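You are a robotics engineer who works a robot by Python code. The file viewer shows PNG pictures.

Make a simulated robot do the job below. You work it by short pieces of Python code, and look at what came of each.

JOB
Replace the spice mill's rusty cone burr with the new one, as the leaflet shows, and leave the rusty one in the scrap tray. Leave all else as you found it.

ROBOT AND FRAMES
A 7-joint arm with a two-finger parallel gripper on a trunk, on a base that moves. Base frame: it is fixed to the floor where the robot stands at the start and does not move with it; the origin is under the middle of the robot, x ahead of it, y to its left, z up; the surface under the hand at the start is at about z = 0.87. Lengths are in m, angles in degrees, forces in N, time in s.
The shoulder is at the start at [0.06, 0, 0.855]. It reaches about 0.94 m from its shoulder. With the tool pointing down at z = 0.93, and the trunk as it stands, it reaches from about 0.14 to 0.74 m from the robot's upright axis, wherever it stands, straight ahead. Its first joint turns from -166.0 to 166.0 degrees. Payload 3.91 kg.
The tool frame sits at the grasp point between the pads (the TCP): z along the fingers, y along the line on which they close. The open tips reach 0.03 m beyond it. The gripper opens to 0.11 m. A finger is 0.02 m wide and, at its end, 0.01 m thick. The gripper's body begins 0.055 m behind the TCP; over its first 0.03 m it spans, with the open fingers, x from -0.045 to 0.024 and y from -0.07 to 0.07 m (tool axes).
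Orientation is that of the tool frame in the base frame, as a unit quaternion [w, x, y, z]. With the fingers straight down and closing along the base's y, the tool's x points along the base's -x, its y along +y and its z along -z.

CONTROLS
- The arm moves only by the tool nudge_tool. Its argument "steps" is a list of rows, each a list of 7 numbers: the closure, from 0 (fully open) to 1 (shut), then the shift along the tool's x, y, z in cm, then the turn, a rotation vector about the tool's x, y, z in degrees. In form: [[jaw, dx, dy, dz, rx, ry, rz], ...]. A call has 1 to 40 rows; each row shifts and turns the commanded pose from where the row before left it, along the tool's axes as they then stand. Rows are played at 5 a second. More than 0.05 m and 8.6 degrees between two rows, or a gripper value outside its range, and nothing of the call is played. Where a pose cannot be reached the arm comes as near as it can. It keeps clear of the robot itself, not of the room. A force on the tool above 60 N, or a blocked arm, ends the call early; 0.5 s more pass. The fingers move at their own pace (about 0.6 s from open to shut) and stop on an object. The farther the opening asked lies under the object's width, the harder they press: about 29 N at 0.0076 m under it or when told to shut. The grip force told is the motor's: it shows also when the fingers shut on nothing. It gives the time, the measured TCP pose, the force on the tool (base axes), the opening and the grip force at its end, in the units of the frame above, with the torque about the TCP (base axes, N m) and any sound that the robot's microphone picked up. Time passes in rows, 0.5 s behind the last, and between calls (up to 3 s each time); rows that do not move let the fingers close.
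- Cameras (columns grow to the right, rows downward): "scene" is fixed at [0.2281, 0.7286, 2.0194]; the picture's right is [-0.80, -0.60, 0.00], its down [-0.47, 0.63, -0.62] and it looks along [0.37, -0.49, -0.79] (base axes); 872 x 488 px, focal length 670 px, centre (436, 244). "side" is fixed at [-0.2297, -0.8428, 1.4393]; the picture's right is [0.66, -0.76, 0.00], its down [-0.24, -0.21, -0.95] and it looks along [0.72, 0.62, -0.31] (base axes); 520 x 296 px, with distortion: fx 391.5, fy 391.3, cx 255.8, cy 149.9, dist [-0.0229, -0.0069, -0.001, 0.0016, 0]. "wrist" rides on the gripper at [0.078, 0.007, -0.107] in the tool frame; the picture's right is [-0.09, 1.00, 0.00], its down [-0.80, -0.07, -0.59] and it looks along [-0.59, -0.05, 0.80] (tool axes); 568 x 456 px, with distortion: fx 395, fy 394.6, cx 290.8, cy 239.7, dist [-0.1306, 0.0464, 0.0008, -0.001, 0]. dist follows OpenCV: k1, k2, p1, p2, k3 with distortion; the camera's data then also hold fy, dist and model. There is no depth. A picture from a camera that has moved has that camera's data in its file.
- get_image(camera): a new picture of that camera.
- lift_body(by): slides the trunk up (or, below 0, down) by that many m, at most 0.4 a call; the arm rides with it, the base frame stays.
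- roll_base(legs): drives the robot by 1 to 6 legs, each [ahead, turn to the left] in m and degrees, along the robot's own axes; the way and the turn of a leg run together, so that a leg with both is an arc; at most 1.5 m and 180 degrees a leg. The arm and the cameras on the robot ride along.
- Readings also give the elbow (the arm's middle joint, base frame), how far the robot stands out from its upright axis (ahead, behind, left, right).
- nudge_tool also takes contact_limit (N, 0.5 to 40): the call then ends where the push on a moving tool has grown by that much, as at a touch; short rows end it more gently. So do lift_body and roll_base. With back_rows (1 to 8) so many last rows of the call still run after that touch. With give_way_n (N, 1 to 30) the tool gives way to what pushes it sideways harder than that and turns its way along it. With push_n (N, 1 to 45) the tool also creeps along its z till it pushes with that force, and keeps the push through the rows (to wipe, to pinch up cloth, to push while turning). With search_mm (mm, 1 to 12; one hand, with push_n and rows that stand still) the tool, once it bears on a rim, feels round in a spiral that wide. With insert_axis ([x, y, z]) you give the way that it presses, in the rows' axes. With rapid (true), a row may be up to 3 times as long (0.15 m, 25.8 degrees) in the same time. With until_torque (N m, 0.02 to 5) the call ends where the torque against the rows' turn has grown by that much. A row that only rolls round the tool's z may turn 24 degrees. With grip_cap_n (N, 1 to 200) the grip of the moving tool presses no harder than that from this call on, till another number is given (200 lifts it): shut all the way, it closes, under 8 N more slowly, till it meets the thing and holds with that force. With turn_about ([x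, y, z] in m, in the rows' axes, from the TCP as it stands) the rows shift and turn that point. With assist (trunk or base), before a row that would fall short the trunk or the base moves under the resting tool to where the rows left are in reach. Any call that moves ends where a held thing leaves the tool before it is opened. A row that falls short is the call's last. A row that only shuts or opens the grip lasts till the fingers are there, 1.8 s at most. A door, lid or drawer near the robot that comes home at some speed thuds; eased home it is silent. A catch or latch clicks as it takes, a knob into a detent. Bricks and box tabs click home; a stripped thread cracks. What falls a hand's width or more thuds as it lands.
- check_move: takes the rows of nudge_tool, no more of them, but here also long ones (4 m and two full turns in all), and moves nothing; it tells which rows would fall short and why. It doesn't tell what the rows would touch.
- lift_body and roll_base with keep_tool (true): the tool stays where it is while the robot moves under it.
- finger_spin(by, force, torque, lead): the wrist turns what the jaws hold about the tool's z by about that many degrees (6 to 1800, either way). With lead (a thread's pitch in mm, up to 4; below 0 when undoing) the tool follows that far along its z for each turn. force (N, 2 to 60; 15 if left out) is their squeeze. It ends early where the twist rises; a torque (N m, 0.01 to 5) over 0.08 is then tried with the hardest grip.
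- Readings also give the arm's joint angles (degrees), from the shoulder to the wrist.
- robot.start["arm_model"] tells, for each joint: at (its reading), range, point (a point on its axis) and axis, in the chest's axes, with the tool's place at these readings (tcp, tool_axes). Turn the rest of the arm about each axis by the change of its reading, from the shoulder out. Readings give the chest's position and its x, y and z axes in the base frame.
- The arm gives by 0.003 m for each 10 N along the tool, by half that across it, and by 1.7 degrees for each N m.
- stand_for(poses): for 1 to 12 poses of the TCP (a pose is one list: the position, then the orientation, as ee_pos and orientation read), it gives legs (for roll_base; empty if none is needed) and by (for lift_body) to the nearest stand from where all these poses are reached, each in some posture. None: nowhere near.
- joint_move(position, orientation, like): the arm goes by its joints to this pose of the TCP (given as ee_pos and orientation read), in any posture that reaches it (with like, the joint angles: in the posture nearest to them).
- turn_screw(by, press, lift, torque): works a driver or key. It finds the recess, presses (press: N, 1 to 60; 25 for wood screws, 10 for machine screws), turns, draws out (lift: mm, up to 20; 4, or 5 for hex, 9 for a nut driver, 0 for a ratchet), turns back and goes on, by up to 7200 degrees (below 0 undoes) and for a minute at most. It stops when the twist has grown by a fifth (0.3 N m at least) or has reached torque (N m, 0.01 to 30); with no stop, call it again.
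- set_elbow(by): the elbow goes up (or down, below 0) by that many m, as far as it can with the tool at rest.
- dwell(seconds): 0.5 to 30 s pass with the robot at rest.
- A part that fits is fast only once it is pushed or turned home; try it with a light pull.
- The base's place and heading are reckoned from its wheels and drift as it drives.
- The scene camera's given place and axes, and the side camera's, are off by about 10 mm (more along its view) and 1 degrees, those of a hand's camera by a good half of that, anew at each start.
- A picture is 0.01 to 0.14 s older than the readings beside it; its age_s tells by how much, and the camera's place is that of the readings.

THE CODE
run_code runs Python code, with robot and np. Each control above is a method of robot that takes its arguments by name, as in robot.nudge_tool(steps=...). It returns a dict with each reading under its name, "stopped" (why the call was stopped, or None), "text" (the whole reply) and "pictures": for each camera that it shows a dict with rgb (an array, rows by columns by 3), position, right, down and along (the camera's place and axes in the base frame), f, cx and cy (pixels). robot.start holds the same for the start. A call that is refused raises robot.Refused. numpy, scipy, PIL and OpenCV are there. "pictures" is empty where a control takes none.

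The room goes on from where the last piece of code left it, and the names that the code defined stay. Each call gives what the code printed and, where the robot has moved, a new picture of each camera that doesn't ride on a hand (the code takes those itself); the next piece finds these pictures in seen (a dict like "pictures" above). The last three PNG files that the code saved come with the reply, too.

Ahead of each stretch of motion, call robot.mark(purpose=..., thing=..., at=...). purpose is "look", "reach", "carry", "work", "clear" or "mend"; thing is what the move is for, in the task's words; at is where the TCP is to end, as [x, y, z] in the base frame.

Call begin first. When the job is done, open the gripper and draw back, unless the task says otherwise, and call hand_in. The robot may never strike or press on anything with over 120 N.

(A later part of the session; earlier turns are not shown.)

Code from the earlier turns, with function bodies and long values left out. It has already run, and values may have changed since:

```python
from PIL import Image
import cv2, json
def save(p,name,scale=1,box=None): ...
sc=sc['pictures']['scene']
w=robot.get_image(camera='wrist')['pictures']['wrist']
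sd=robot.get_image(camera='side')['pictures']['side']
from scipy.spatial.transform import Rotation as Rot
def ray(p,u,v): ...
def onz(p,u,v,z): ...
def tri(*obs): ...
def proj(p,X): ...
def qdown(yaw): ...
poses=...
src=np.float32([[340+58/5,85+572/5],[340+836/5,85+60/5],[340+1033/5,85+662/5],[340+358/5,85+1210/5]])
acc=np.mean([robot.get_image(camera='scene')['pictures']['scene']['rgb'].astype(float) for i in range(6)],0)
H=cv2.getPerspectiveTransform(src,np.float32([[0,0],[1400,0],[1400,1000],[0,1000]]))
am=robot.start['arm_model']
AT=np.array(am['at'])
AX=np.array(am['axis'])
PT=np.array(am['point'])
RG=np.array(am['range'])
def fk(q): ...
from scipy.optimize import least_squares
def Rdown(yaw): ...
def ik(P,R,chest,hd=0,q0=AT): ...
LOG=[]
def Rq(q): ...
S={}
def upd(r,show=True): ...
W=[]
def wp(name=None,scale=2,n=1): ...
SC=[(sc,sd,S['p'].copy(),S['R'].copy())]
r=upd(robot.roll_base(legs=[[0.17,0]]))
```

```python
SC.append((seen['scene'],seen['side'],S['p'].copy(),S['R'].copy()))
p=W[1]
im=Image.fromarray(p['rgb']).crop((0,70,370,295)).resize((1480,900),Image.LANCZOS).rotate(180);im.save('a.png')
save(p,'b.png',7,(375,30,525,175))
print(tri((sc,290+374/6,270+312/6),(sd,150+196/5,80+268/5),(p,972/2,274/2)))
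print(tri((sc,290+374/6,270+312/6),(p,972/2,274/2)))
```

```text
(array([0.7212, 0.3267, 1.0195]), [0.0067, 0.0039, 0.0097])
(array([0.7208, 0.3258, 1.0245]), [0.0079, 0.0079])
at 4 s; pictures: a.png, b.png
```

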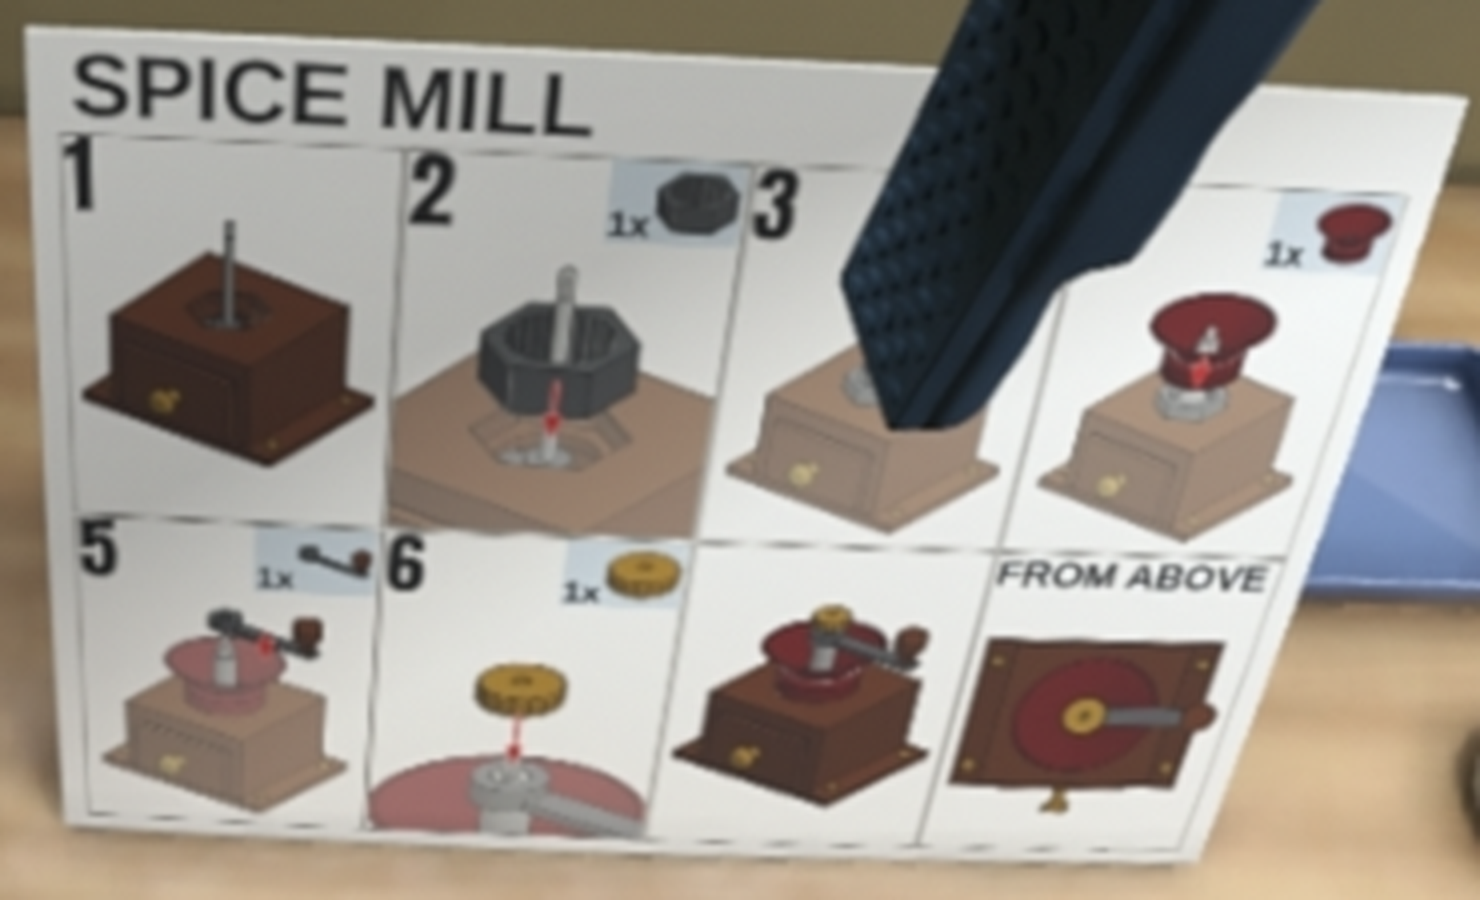

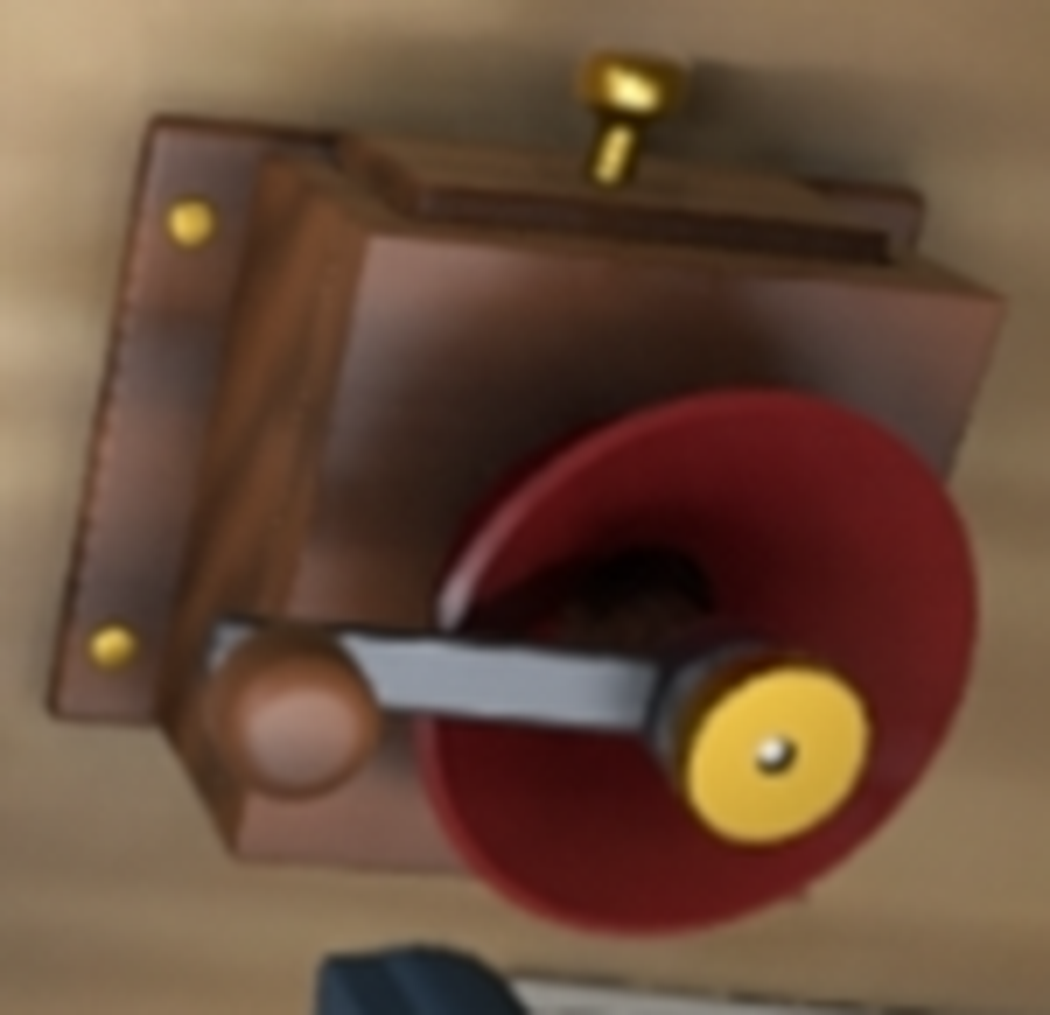

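```python
p=W[1]
Rc=p['tR'].T@np.stack([p['right'],p['down'],p['along']],1);tc=p['tR'].T@(p['position']-p['tp'])
print(Rc,tc)
for sx in (1,-1):
    for sy in (1,-1):
        X=p['tp']+p['tR']@np.array([0.01*sx,0.055*sy,0.03]);print(sx,sy,proj(p,X))
def crop(p,name,box,scale=8,grid=10,gamma=1.0,marks=None):
    from PIL import ImageDraw
    a=np.asarray(p['rgb']).astype(float)/255
    im=Image.fromarray((255*a**gamma).astype(np.uint8)).crop(box)
    im=im.resize((im.width*scale,im.height*scale),Image.BICUBIC);d=ImageDraw.Draw(im)
    if grid:
        for u in range((box[0]//grid+1)*grid,box[2],grid):
            x=(u-box[0]+.5)*scale;d.line([x,0,x,8],fill=(0,255,0));d.text((x+2,8),str(u),fill=(0,255,0))
        for v in range((box[1]//grid+1)*grid,box[3],grid):
            y=(v-box[1]+.5)*scale;d.line([0,y,8,y],fill=(0,255,0));d.text((10,y-5),str(v),fill=(0,255,0))
    if marks is not None:
        for u,v in marks:
            x=(u-box[0]+.5)*scale;y=(v-box[1]+.5)*scale;d.ellipse([x-1.5,y-1.5,x+1.5,y+1.5],fill=(0,255,255))
    im.save(name)
crop(W[0],'a.png',(70,170,180,320),8,gamma=0.6)
crop(W[0],'b.png',(400,150,510,300),8,gamma=0.6)
```

```text
[[-0.0868 -0.8009 -0.5926]
 [ 0.9962 -0.0712 -0.0498]
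 [-0.0024 -0.5946  0.804 ]] [ 0.0783  0.0052 -0.1055]
1 1 [[435.7319 162.6059]]
1 -1 [[152.3776 184.8627]]
-1 1 [[429.9239 207.046 ]]
-1 -1 [[165.8107 226.5324]]
at 4 s; pictures: a.png, b.png
```

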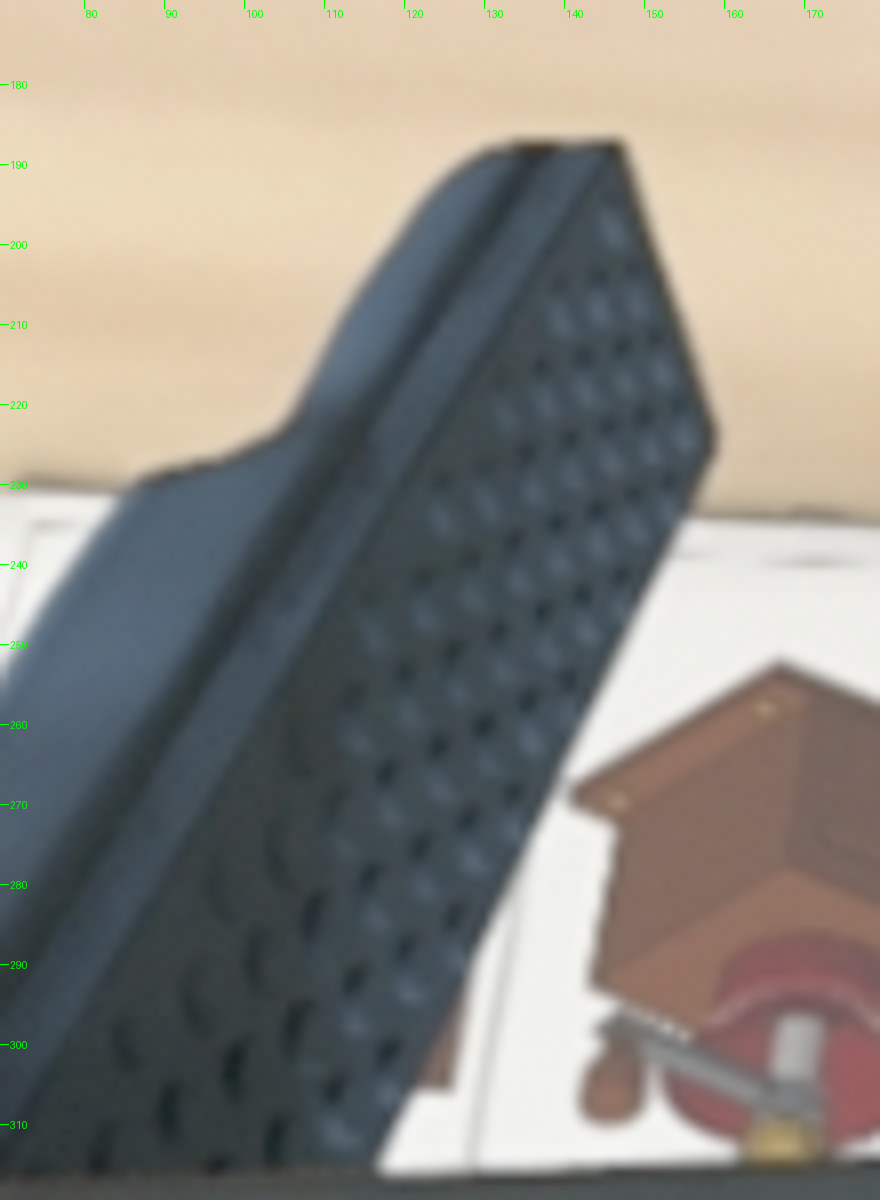

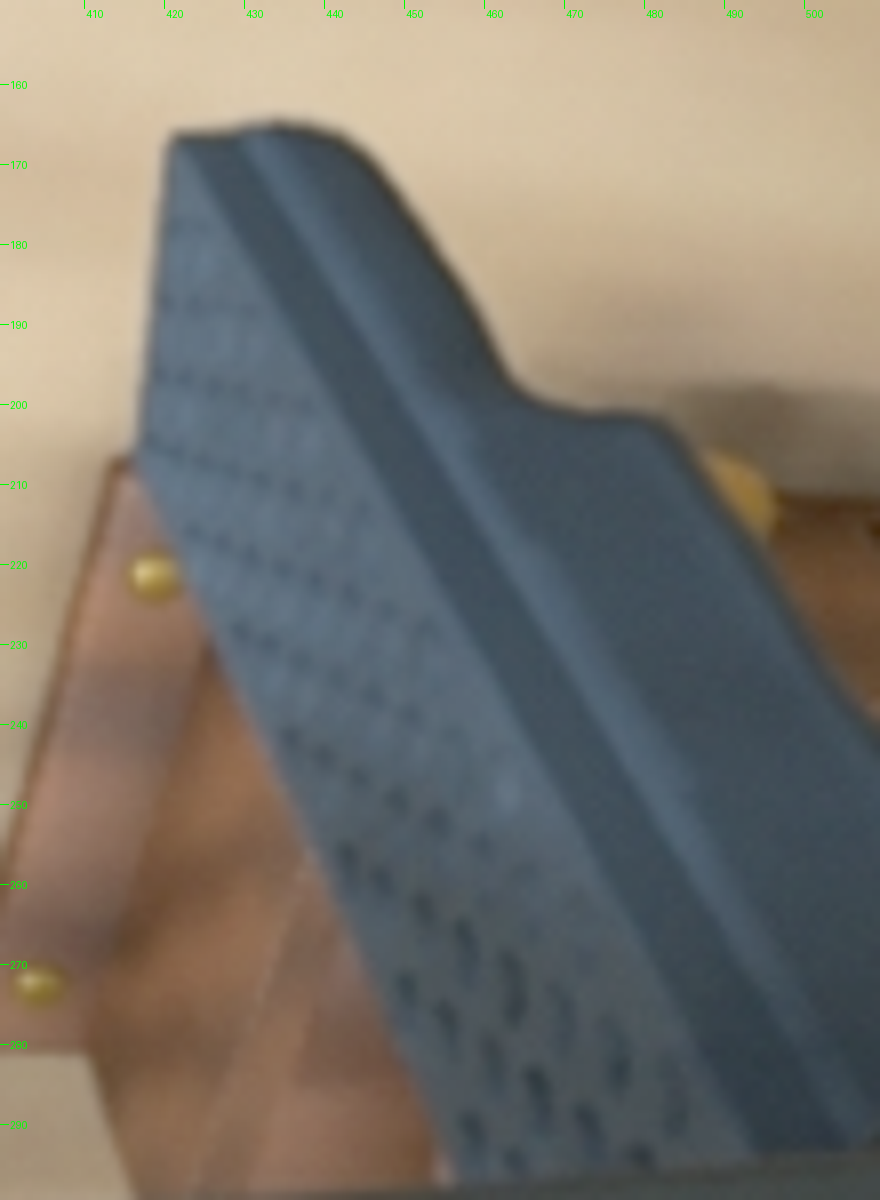

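```python
from scipy.spatial.transform import Slerp
def jaw_of(wd): return float(np.clip(1-wd/0.11,0,1))
S['jaw']=0.0
def plan(way,jaw=None,vmax=0.04,amax=0.014,wmax=7.5,rnd=0.04,p0=None,R0=None,jspan=(0,1),rspan=(0,1),Rend=None,hold=0):
    """way: list of positions; Rend: final rotation. rounded corners, smooth speed."""
    p0=S['p'].copy() if p0 is None else np.array(p0,float);R0=S['R'].copy() if R0 is None else R0
    Rend=R0 if Rend is None else Rend
    P=[p0]+[np.array(x,float) for x in way];pts=[P[0]]
    for i in range(1,len(P)-1):
        a,b,c=P[i-1],P[i],P[i+1];la=np.linalg.norm(b-a);lc=np.linalg.norm(c-b)
        A=b+(a-b)/la*min(rnd,la*(0.5 if i>1 else 0.9));C=b+(c-b)/lc*min(rnd,lc*(0.5 if i<len(P)-2 else 0.9))
        for t in np.linspace(0,1,15): pts.append((1-t)**2*A+2*t*(1-t)*b+t*t*C)
    pts.append(P[-1]);pts=np.array(pts)
    s=np.r_[0,np.cumsum(np.linalg.norm(np.diff(pts,axis=0),axis=1)+1e-9)];L=s[-1]
    rv=Rot.from_matrix(R0.T@Rend).as_rotvec();ang=np.degrees(np.linalg.norm(rv))
    n=1
    while True:
        k=np.arange(n)+0.5;v=np.minimum(np.minimum(k,n-k)*amax,vmax)
        u=np.r_[0,np.cumsum(v)/v.sum()]
        ur=np.clip((u-rspan[0])/(rspan[1]-rspan[0]),0,1)
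        if v.sum()>=L and np.diff(ur).max()*ang<=wmax: break
        n+=1
    j0=S['jaw'];j1=j0 if jaw is None else jaw
    rows=[];pp,RR=p0,R0
    for i in range(1,n+1):
        pn=np.array([np.interp(u[i]*L,s,pts[:,d]) for d in range(3)]);Rn=R0@Rot.from_rotvec(rv*ur[i]).as_matrix()
        jj=j1 if u[i]>=jspan[0] else j0
        rows.append([float(jj)]+list(map(float,RR.T@(pn-pp)*100))+list(map(float,np.degrees(Rot.from_matrix(RR.T@Rn).as_rotvec()))))
        pp,RR=pn,Rn
    rows+=[[float(j1),0,0,0,0,0,0]]*hold
    return rows
def go(way,jaw=None,kw={},**k):
    rows=plan(way,jaw,**k);assert len(rows)<=40,len(rows)
    r=robot.nudge_tool(steps=rows,**kw);S['jaw']=rows[-1][0];upd(r);LOG.append((way[-1],r))
    print('   rows',len(rows),'err mm',(S['p']-np.array(way[-1]))*1000)
    if r['stopped'] or 'sound' in r['text'].lower() or 'short' in r['text']: print(r['text'])
    return r
YAW=-8.5
tgt=[0.715,0.327,1.15]
rows=plan([tgt],jaw_of(0.055),Rend=Rdown(YAW))
print(robot.check_move(steps=rows)['text'])
robot.mark(purpose='reach',thing='thumb nut of the spice mill',at=[0.722,0.327,1.04])
r=go([tgt],jaw_of(0.055),Rend=Rdown(YAW))
print(r.keys(),list(r['pictures']))
wp('a.png',2,3);
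```

```text
every row is in reach
t 6.7 p [0.7144 0.3265 1.147 ] yaw -8.26 z [ 0.0041  0.0017 -1.    ] F [-0.8, 0.1, -0.4] M [0.01, -0.03, -0.02] w 0.0549 gf 0.1 stop None
   q [-32.4, 32.5, 3.1, 55.8, -1.7, 91.6, 43.3]
   rows 11 err mm [-0.6 -0.5 -3. ]
dict_keys(['stopped', 'text', 't', 'ee_pos', 'orientation', 'contact_force', 'moment', 'gripper_width', 'gripper_force', 'joint angles', 'elbow', "joints allow a turn about the tool's z of", 'trunk travel left (down, up)', 'robot x, y, heading', 'stands out', 'chest position', 'chest axes', 'pictures']) []
wrist pic 2
at 7 s; pictures: scene, side, a.png
```

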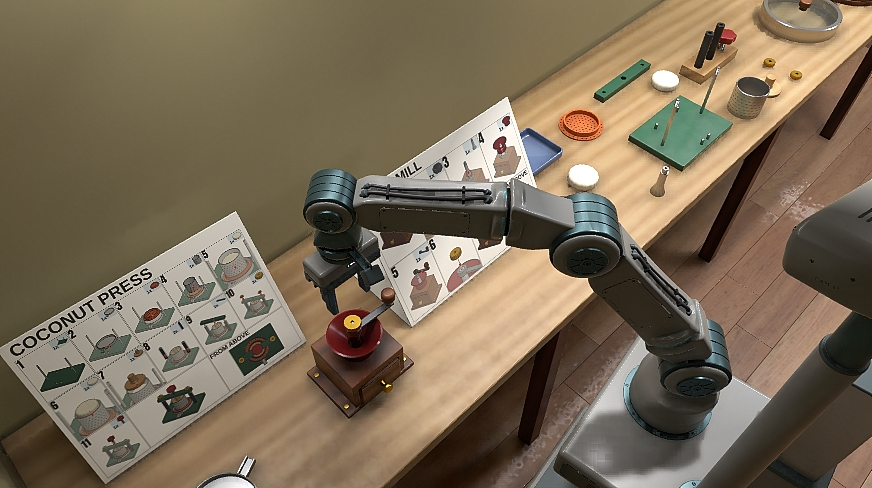

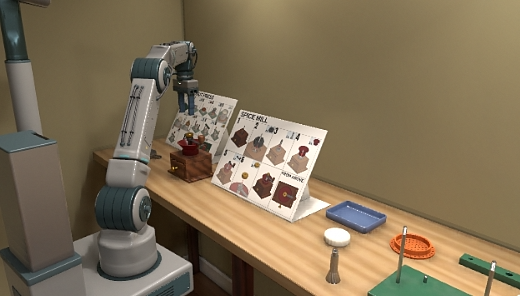

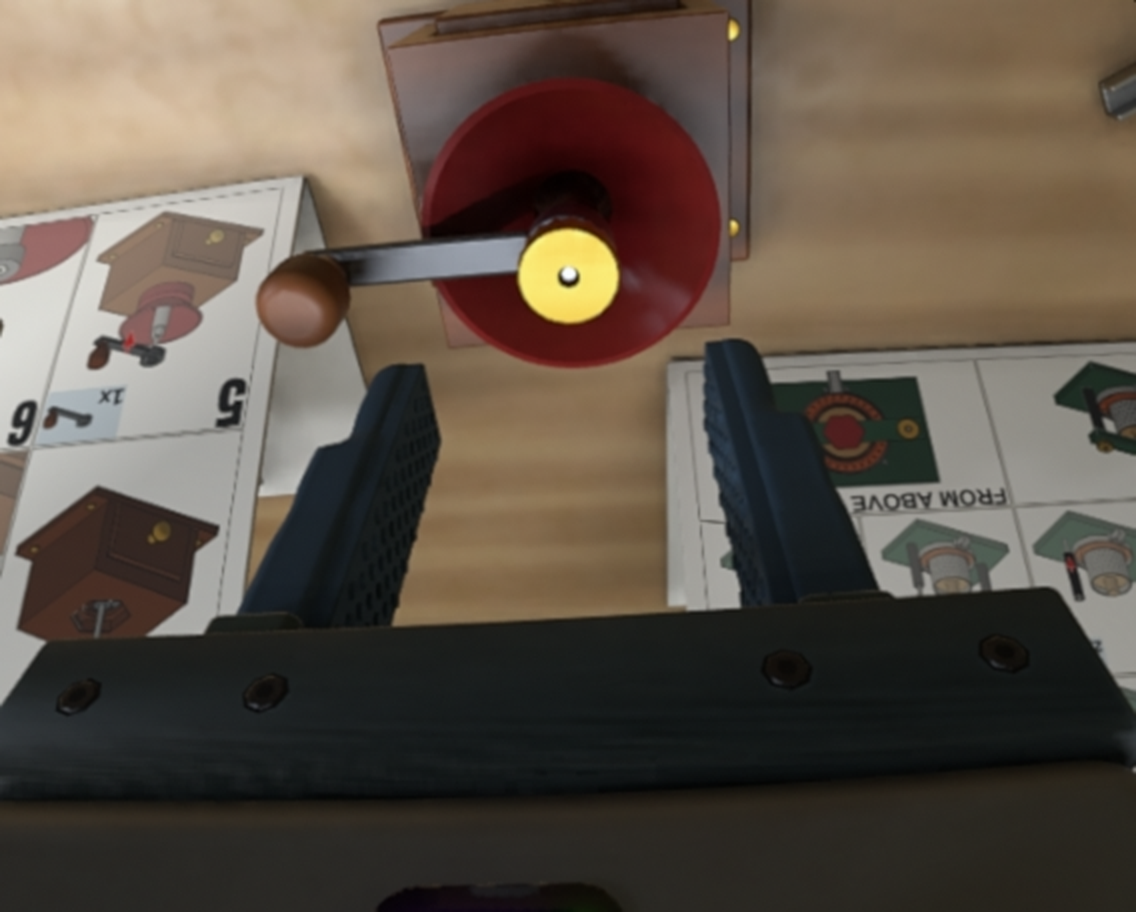

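```python
SC.append((seen['scene'],seen['side'],S['p'].copy(),S['R'].copy()))
print(r['text'])
for p in W:
    Rc=p['tR'].T@np.stack([p['right'],p['down'],p['along']],1);tc=p['tR'].T@(p['position']-p['tp'])
    print(tc,Rot.from_matrix(Rc).as_rotvec(degrees=True))
crop(W[2],'a.png',(120,0,260,200),7,gamma=0.7)
crop(W[2],'b.png',(250,0,400,220),6,gamma=0.7)
crop(W[1],'c.png',(340,30,525,200),7,gamma=0.7)
```

```text
t: 6.7
ee_pos: [0.7144, 0.3265, 1.147]
orientation: [0.002, 0.072, 0.997, 0.001]
contact_force: [-0.8, 0.1, -0.4]
moment: [0.01, -0.03, -0.02]
gripper_width: 0.0549
gripper_force: 0.1
joint angles: [-32.4, 32.5, 3.1, 55.8, -1.7, 91.6, 43.3]
elbow: [0.4289, 0.1278, 1.3009]
joints allow a turn about the tool's z of: [140.0, -230.0]
trunk travel left (down, up): [-0.45, 0.16]
robot x, y, heading: [0.1659, -0.0031, -0.1]
stands out: [0.599, 0.25, 0.386, 0.258]
chest position: [0.1704, -0.001, 1.0043]
chest axes: [[1.0, 0.0007, 0.0], [-0.0007, 1.0, -0.0002], [0.0, 0.0002, 1.0]]
[ 0.079   0.0061 -0.1067] [-27.6919 -30.043   91.5787]
[ 0.0783  0.0052 -0.1055] [-27.7345 -30.0409  91.4736]
[ 0.0773  0.0066 -0.1094] [-27.4529 -30.2452  91.5417]
at 7 s; pictures: a.png, b.png, c.png
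```

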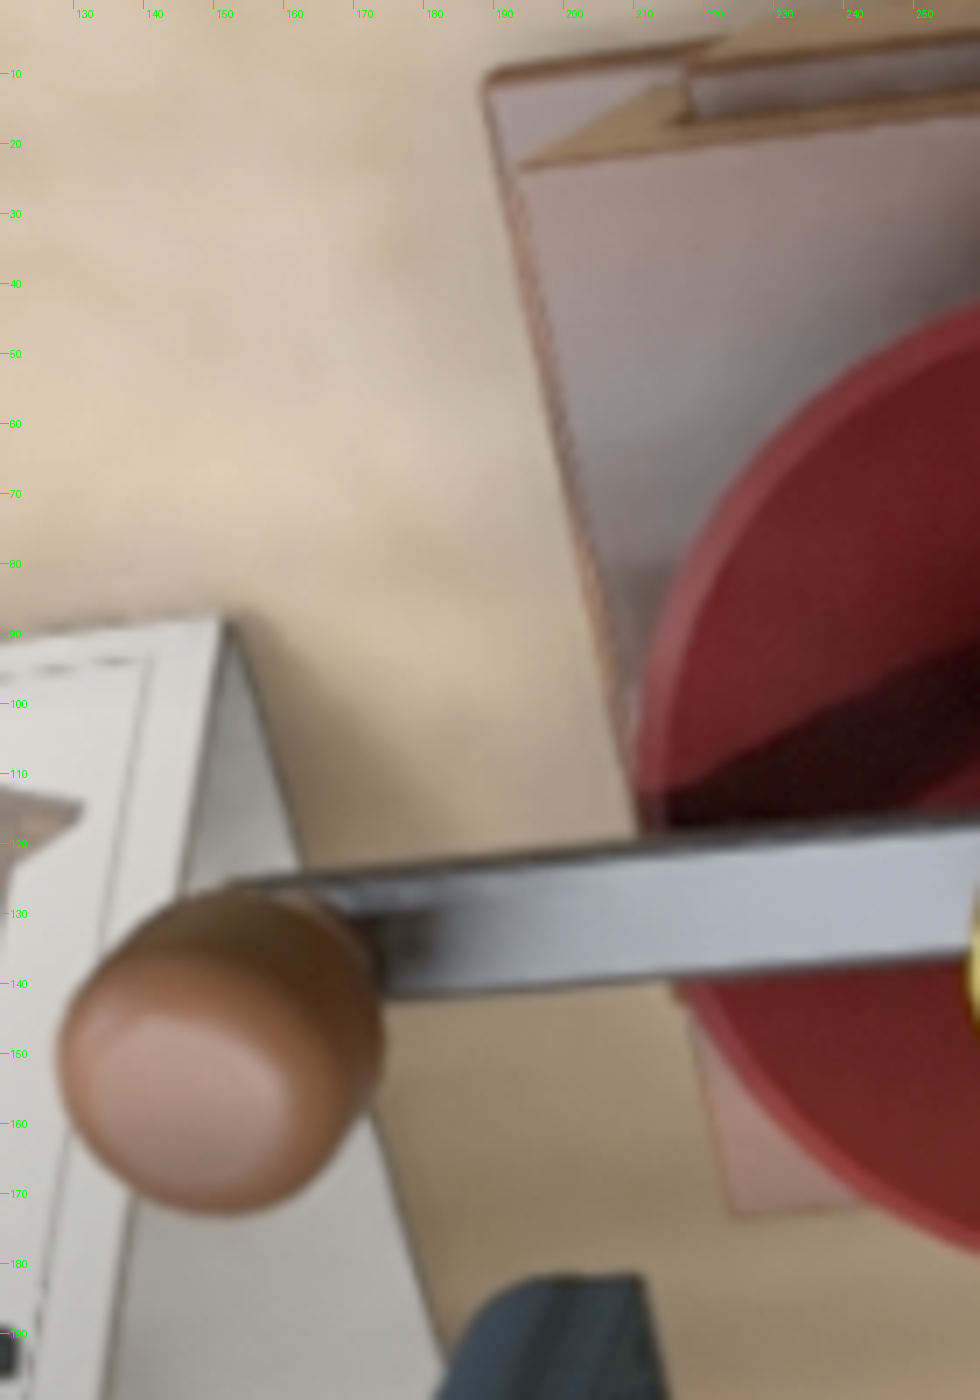

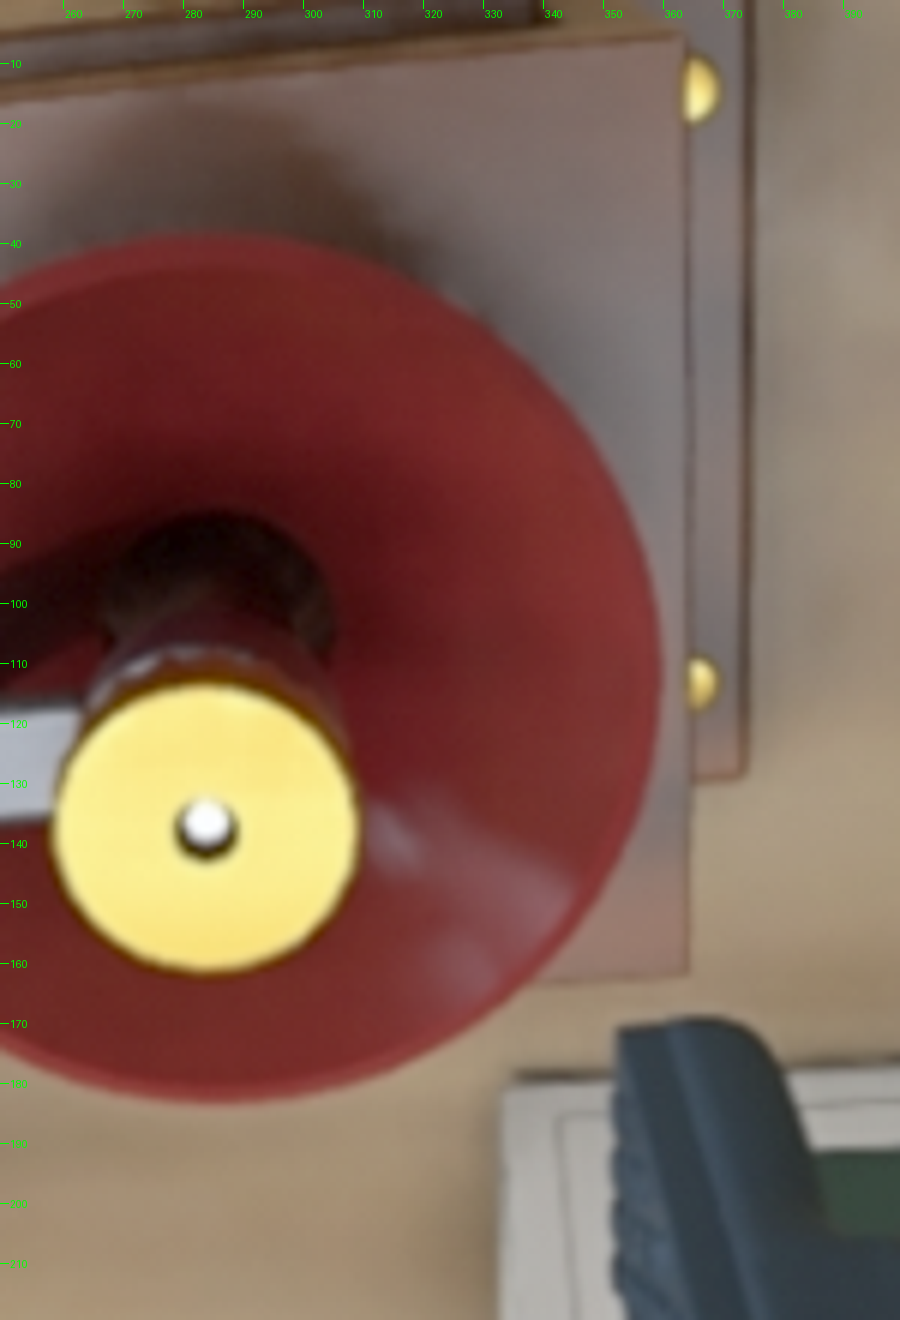

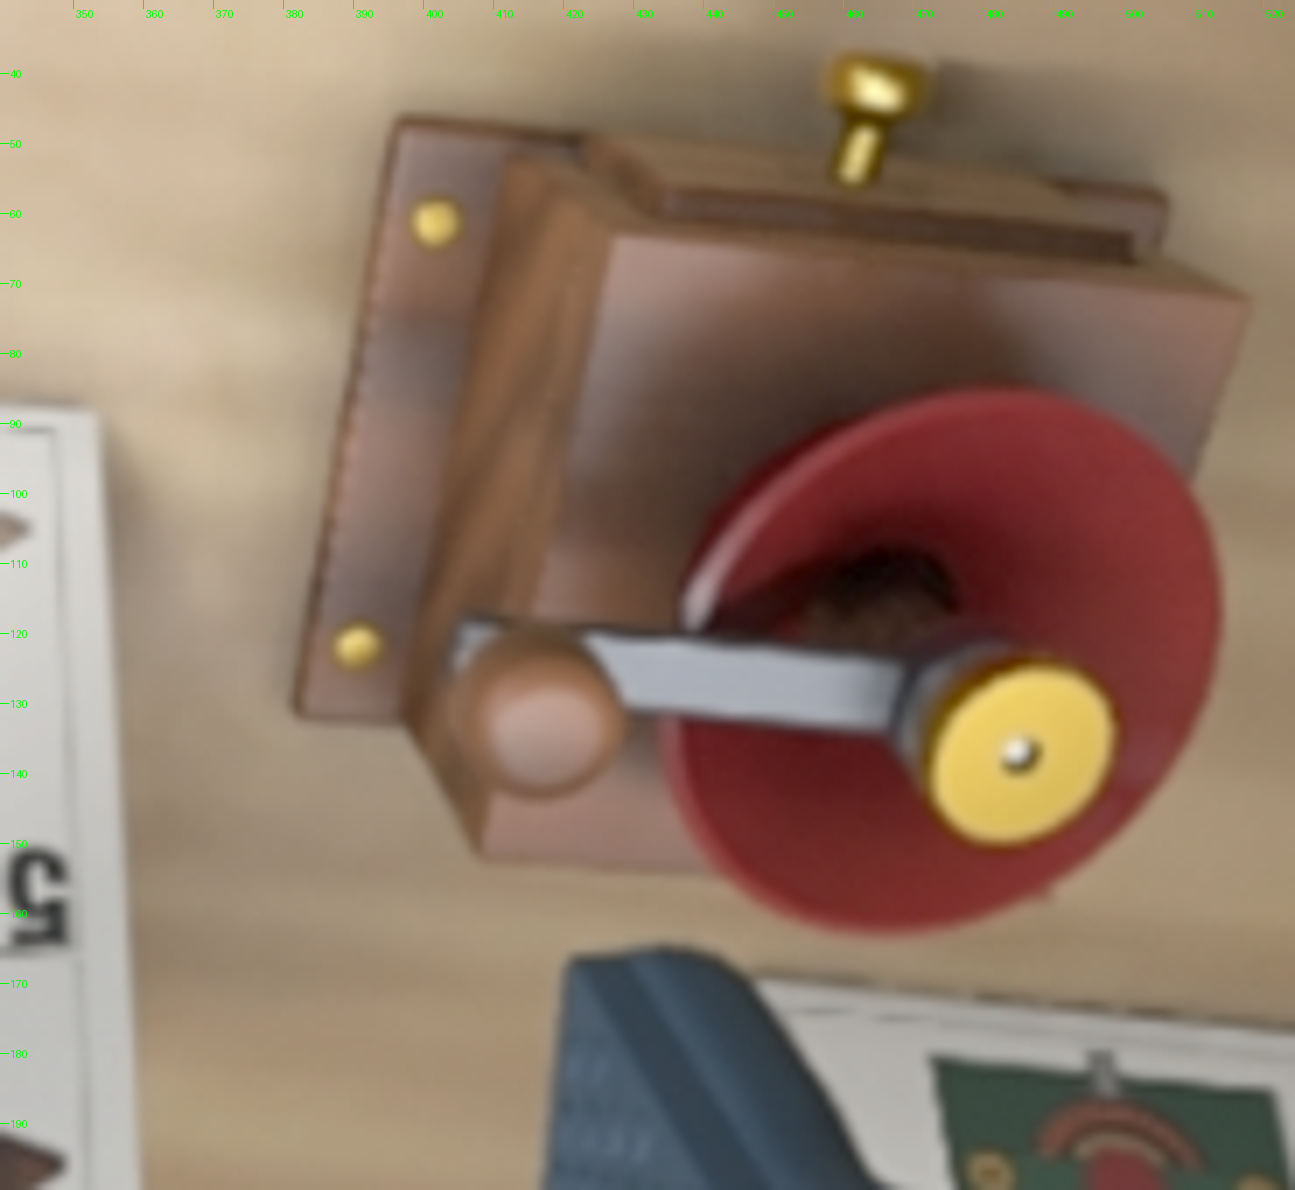

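```python
RC0=np.diag([-1,1,-1.])@np.stack([W[0]['right'],W[0]['down'],W[0]['along']],1)
u_,_,vt=np.linalg.svd(RC0);RC0=u_@vt
TC0=np.array([0.078,0.007,-0.107])
def camR(p):
    M=np.stack([p['right'],p['down'],p['along']],1);u_,_,vt=np.linalg.svd(M);return u_@vt
def toolpose(p):
    R=camR(p)@RC0.T;return np.array(p['position'])-R@TC0,R
for p in W:
    t,R=toolpose(p);print(t,p['tp'],Rot.from_matrix(R@p['tR'].T).as_rotvec(degrees=True))
OBS=[ # name, cam, u, v, sigma
('A',1,426.9,62.9,.5),('B',1,518.1,71.9,.5),('C',1,408.1,152.1,.5),('D',1,489.8,158.1,.8),('nut',1,485.4,137.2,.3),('S1',1,401.8,61.5,.3),('S2',1,390.5,121.9,.3),('BL',1,353.5,88.4,.5),
('TL',1,363.2,287.7,.6),('TR',1,2.6,270.2,.8),('BR',1,70.2,79.2,.7),
('A',2,193.2,23.4,.6),('C',2,224.2,173.6,.5),('BL',2,151.1,88.1,.5),('B',2,363.5,5.7,.5),('D',2,364.5,161.8,.5),('nut',2,284.0,137.5,.3),
('S1',0,418.9,221.4,.3),('S2',0,404.3,272.9,.3),('BL',0,368.2,244.3,.7),('BR',0,68.2,231.3,.7),
('nut','sc',290+374/6-.5,270+312/6-.5,.4),('A','sc',290+678/6-.5,270+462/6-.5,.6),('B','sc',290+376/6-.5,270+712/6-.5,.6),('D','sc',290+126/6-.5,270+458/6-.5,.6),('S1','sc',290+686/6-.5,270+535/6-.5,.6),
('TL','sc',340+58/5-.5,85+572/5-.5,.6),('TR','sc',340+836/5-.5,85+60/5-.5,.6),('BL','sc',340+358/5-.5,85+1210/5-.5,.6),('BR','sc',340+1033/5-.5,85+662/5-.5,.6),
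('btop','sc',520+582/4-.5,675/4-.5,.6),('rod1','sc',520+630/4-.5,398/4-.5,.7),('rod2','sc',520+793/4-.5,270/4-.5,.7),
('nut','sd',150+196/5-.5,80+268/5-.5,.5),('TL','sd',150+452/5-.5,80+148/5-.5,.6),('TR','sd',150+888/5-.5,80+254/5-.5,.6),('BL','sd',150+305/5-.5,80+512/5-.5,.6),('BR','sd',150+710/5-.5,80+712/5-.5,.6),
('btop','sd',290+226/5-.5,180+348/5-.5,.6),('rod1','sd',290+576/5-.5,180+234/5-.5,.7),('rod2','sd',290+1019/5-.5,180+406/5-.5,.7),
]
FOBS=[(0.11,1,-1,147.4,186.8),(0.11,-1,-1,159.4,224.3),(0.11,1,1,420.6,165.8),(0.11,-1,1,416.4,206.5),(0.055,1,-1,211.4,181.5),(0.055,1,1,352.2,170.7),(0.055,-1,-1,220.0,220.0)]
def mk(p,pos,R):
    q=dict(p);q['position']=pos;q['right'],q['down'],q['along']=R[:,0],R[:,1],R[:,2];return q
def fproj(p,X):
    X=np.atleast_2d(X)-p['position'];z=X@p['along'];x=X@p['right']/z;y=X@p['down']/z
    d=p.get('dist',np.zeros(5));r2=x*x+y*y;k=1+d[0]*r2+d[1]*r2*r2
    return np.stack([p['f']*(x*k+2*d[2]*x*y+d[3]*(r2+2*x*x))+p['cx'],p.get('fy',p['f'])*(y*k+d[2]*(r2+2*y*y)+2*d[3]*x*y)+p['cy']],1)
CAL={}
def rv(v): return Rot.from_rotvec(v).as_matrix()
def BA(verbose=True):
    names=sorted({o[0] for o in OBS});wi=sorted({o[1] for o in OBS if isinstance(o[1],int)})
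    base={i:toolpose(W[i]) for i in wi}
    raw=lambda c:{'sc':sc,'sd':sd}[c] if isinstance(c,str) else W[c]
    X0=[tri(*[(raw(o[1]),o[2],o[3]) for o in OBS if o[0]==n])[0] for n in names]
    def cams(x):
        C={};Rw=RC0@rv(x[3:6]);tw=TC0+x[0:3]
        C['sc']=mk(sc,sc['position']+x[6:9],camR(sc)@rv(x[9:12]));C['sd']=mk(sd,sd['position']+x[12:15],camR(sd)@rv(x[15:18]))
        C['tool']=mk(W[0],tw,Rw)
        for k,i in enumerate(wi):
            d=x[21+6*k:27+6*k];t,R=base[i];R=rv(d[3:])@R;C[i]=mk(W[i],t+d[:3]+R@tw,R@Rw)
        return C
    n0=21+6*len(wi)
    def f(x):
        C=cams(x);P=dict(zip(names,x[n0:].reshape(-1,3)));res=[]
        for n,c,u,v,s in OBS: res+=list((fproj(C[c],P[n])[0]-[u,v])/s)
        for wd,sx,sy,u,v in FOBS: res+=list((fproj(C['tool'],np.array([sx*(0.01+x[18]),sy*(wd/2+x[19]),0.03+x[20]]))[0]-[u,v])/0.6)
        res+=list(x[0:3]/0.005)+list(x[3:6]/0.01)+list(x[6:9]/0.012)+list(x[9:12]/0.017)+list(x[12:15]/0.012)+list(x[15:18]/0.017)+list(x[18:21]/[0.001,0.0005,0.0005])
        for k in range(len(wi)): res+=list(x[21+6*k:24+6*k]/0.0005)+list(x[24+6*k:27+6*k]/0.001)
        if all(k in P for k in 'ABCD'):
            zs=np.array([P[k][2] for k in 'ABCD']);res+=list((zs-zs.mean())/0.0002)
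        res+=[(P['TL'][2]-P['TR'][2])/0.0003,(P['BL'][2]-P['BR'][2])/0.0003,(P['S1'][2]-P['S2'][2])/0.0002,(P['rod1'][2]-P['rod2'][2])/0.001]
        res+=list((np.mean([P[k] for k in 'ABCD'],0)-P['nut'])[:2]/0.0004)
        return np.array(res)
    s=least_squares(f,np.r_[np.zeros(n0),np.ravel(X0)],x_scale=0.001,loss='soft_l1',f_scale=2)
    x=s.x;CAL['x']=x;CAL['C']=cams(x);CAL['P']=dict(zip(names,x[n0:].reshape(-1,3)))
    cov=np.linalg.inv(s.jac.T@s.jac);sg=np.sqrt(np.diag(cov))
    if verbose:
        print('cost',s.cost,'n',len(s.fun));print('wrist',x[:3]*1000,np.degrees(x[3:6]),'+-',sg[:3]*1000,np.degrees(sg[3:6]));print('sc',x[6:9]*1000,np.degrees(x[9:12]));print('sd',x[12:15]*1000,np.degrees(x[15:18]));print('finger',x[18:21]*1000)
        for k,i in enumerate(wi): print('pose',i,x[21+6*k:24+6*k]*1000,np.degrees(x[24+6*k:27+6*k]))
        for k,n in enumerate(names): print(n,CAL['P'][n],sg[n0+3*k:n0+3*k+3]*1000)
        for k,o in enumerate(OBS):
            if np.abs(s.fun[2*k:2*k+2]).max()>2: print('big',o,s.fun[2*k:2*k+2])
        print('fing res',s.fun[2*len(OBS):2*len(OBS)+2*len(FOBS)]*0.6)
BA()
```

```text
[0.4493 0.1076 1.1988] [0.4503 0.1083 1.1991] [ 0.1146 -0.      0.    ]
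[0.6202 0.1064 1.3481] [0.6204 0.1079 1.3496] [ 0.1084 -0.0331  0.1021]
[0.7149 0.3257 1.1494] [0.7144 0.3265 1.147 ] [-0.1499  0.0537 -0.0501]
cost 13.671877110313543 n 145
wrist [ 3.1608  4.5945 -4.4513] [ 0.0947 -0.4371 -0.2336] +- [0.6893 0.4539 1.0791] [0.1665 0.1452 0.095 ]
sc [-8.0205 -1.0547  2.6958] [ 0.9258 -0.6554 -0.7794]
sd [-1.9485 17.0102  6.6038] [0.3764 0.6619 0.1853]
finger [-0.5828  0.7297  0.0561]
pose 0 [ 0.0015 -0.2203  0.0103] [-0.0249  0.005  -0.0078]
pose 1 [0.2358 0.1265 0.0835] [ 0.0133 -0.0261 -0.0194]
pose 2 [-0.2196  0.0675 -0.1099] [0.0168 0.019  0.0086]
A [0.6538 0.2715 0.9571] [0.9591 0.7865 1.8552]
B [0.6703 0.3897 0.9571] [0.9782 0.7951 1.8642]
BL [0.7026 0.1908 0.8763] [1.2062 1.0373 1.885 ]
BR [ 0.6456 -0.224   0.8763] [1.6225 2.0186 1.8984]
C [0.7721 0.2553 0.9571] [1.142  0.9052 1.8596]
D [0.7884 0.3737 0.9571] [1.2095 0.8433 1.8666]
S1 [0.667  0.2582 0.8811] [1.192  0.9549 2.1125]
S2 [0.7556 0.2458 0.8811] [1.4106 1.0483 2.118 ]
TL [0.8509 0.1698 1.1351] [1.6917 0.9257 1.9677]
TR [ 0.7931 -0.2439  1.1351] [1.9014 2.3815 1.9726]
btop [ 0.4854 -0.4558  0.9506] [2.534  3.4502 2.8301]
nut [0.7211 0.3226 1.0385] [0.9502 0.6157 1.6279]
rod1 [ 0.5428 -0.588   1.0338] [2.9438 3.8039 2.8562]
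rod2 [ 0.5182 -0.7614  1.0338] [3.3811 4.4067 2.9312]
fing res [-0.4211  0.3137  0.0853  0.2778  0.1161  0.1085  0.1283 -0.2821  0.1722
 -0.1312 -0.423  -0.2283  0.4113 -0.0425]
at 7 s; pictures: none, as the robot has not moved
```

```python
def wc(p):
    if isinstance(p,int):
        if p in CAL['C']: return CAL['C'][p]
        p=W[p]
    t,R=toolpose(p);x=CAL['x'];return mk(p,t+R@(TC0+x[:3]),R@RC0@rv(x[3:6]))
def fixed(p,c): q=dict(CAL['C'][c]);q['rgb']=p['rgb'];return q
def circ(c,r,z,n=72):
    a=np.linspace(0,2*np.pi,n,endpoint=False);return np.stack([c[0]+r*np.cos(a),c[1]+r*np.sin(a),np.full(n,z)],1)
N=CAL['P']['nut'];c2=wc(2);c1=wc(1)
for u,v in [(258.6,137.5),(309.2,137.5),(284,113.2),(284,161.4)]: print('nut edge',np.linalg.norm(onz(c2,u,v,N[2])-N))
rim2=[(210.5,108),(359.7,112),(284,38.2),(286,183.5),(339,162.5),(231,160.5)]
rim1=[(483,84.7),(513.8,116),(467,163),(433.8,132)]
def f(x): return [np.linalg.norm(onz(c,u,v,x[0])[:2]-N[:2])-x[1] for c,L in((c2,rim2),(c1,rim1)) for u,v in L]
s=least_squares(f,[1.0,0.048]);print('rim z,r',s.x,s.fun*1000)
print('knob',tri((c2,146.5,156.5),(c1,417.3,134.3),(CAL['C']['sc'],290+588/6-.5,270+140/6-.5)))
for z in (1.005,1.01,1.015,1.02):
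    print(z,[onz(c,u,v,z)[:2].round(4) for c,u,v in [(c2,180,141.8),(c2,257,136.2),(c1,430,130.6),(c1,466,134.2),(c2,180,125.3),(c2,257,117.6),(c1,430,120.8),(c1,466,123.8)]])
s_=fixed(sd,'sd');s_['rgb']=np.mean([robot.get_image(camera='side')['pictures']['side']['rgb'].astype(float) for i in range(6)],0)
crop(s_,'a.png',(165,120,220,185),16,gamma=0.7,marks=np.r_[fproj(s_,circ(N,0.015,N[2],24)),fproj(s_,circ(N,s.x[1],s.x[0],36))])
print(fproj(s_,[[N[0],N[1],z] for z in (1.0385,1.03,1.02,1.01,1.0)]))
```

```text
nut edge 0.01500909904450539
nut edge 0.0149305374446141
nut edge 0.014839356325849496
nut edge 0.015482794897425385
rim z,r [1.0028 0.0499] [-0.0624 -0.2309  0.0038  0.2279  0.4382  0.1633  0.283  -0.4462 -0.1995
 -0.177 ]
knob (array([0.7104, 0.2405, 1.0441]), [0.0006, 0.0003, 0.0007])
1.005 [array([0.7198, 0.248 ]), array([0.7288, 0.301 ]), array([0.723 , 0.2675]), array([0.7303, 0.3132]), array([0.7087, 0.2525]), array([0.7162, 0.3047]), array([0.7106, 0.2662]), array([0.7168, 0.3112])]
1.01 [array([0.7182, 0.25  ]), array([0.727, 0.302]), array([0.721 , 0.2658]), array([0.7282, 0.3111]), array([0.7072, 0.2544]), array([0.7146, 0.3055]), array([0.7087, 0.2646]), array([0.7149, 0.3091])]
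1.015 [array([0.7165, 0.2519]), array([0.7252, 0.3029]), array([0.719 , 0.2642]), array([0.7261, 0.3089]), array([0.7058, 0.2563]), array([0.7131, 0.3064]), array([0.7068, 0.263 ]), array([0.7129, 0.307 ])]
1.02 [array([0.7149, 0.2539]), array([0.7233, 0.3038]), array([0.717 , 0.2625]), array([0.724 , 0.3068]), array([0.7044, 0.2582]), array([0.7115, 0.3073]), array([0.7049, 0.2613]), array([0.711 , 0.3048])]
[[188.918  133.4227]
 [189.031  135.5227]
 [189.1636 137.9842]
 [189.2958 140.4357]
 [189.4277 142.8774]]
at 7 s; pictures: a.png
```

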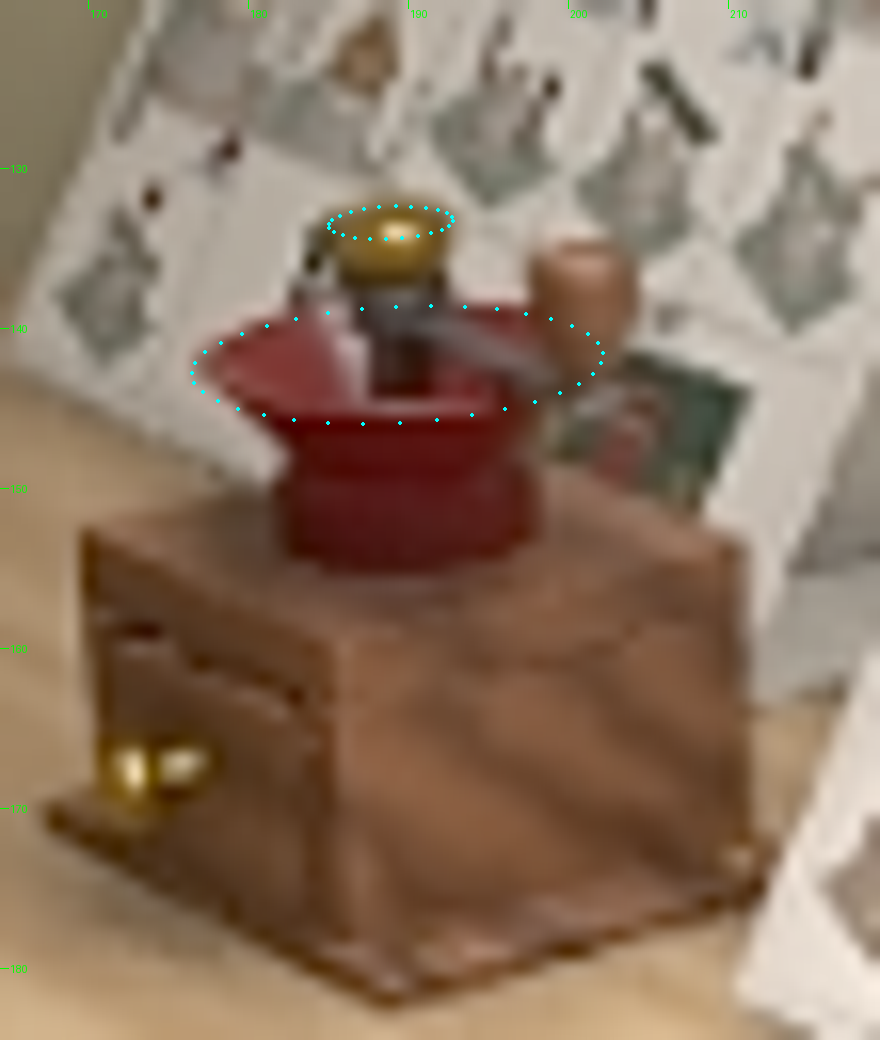

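```python
def sync(n=1,name=None):
    p=wp(name,2,n);t,R=toolpose(p);S['p']=t;S['R']=R
    print('   cam pose',t,'yaw %.2f'%np.degrees(np.arctan2(-R[1,0],-R[0,0])),'z',R[:,2]);return p
S['p'],S['R']=toolpose(W[2])
tgt=[N[0],N[1],1.0605]
robot.mark(purpose='reach',thing='thumb nut of the spice mill',at=[float(a) for a in tgt])
r=go([tgt],jaw_of(0.044),Rend=Rdown(YAW),vmax=0.025,amax=0.008)
p=sync(3,'a.png')
c=wc(p);crop(p,'b.png',(200,80,380,290),6,gamma=0.7,marks=np.r_[fproj(c,circ(N,0.015,N[2],24)),fproj(c,N)])
```

```text
t 8.4 p [0.7197 0.324  1.0612] yaw -8.26 z [ 0.0041  0.0017 -1.    ] F [0.4, 0.5, 0.7] M [0.04, 0.0, 0.01] w 0.0443 gf 0.1 stop None
   q [-31.8, 32.8, 2.9, 69.5, -1.7, 77.5, 43.0]
   rows 7 err mm [-1.4383  1.3996  0.7   ]
wrist pic 3
   cam pose [0.7194 0.3227 1.0614] yaw -8.35 z [ 0.0032  0.0011 -1.    ]
at 8 s; pictures: scene, side, a.png, b.png
```

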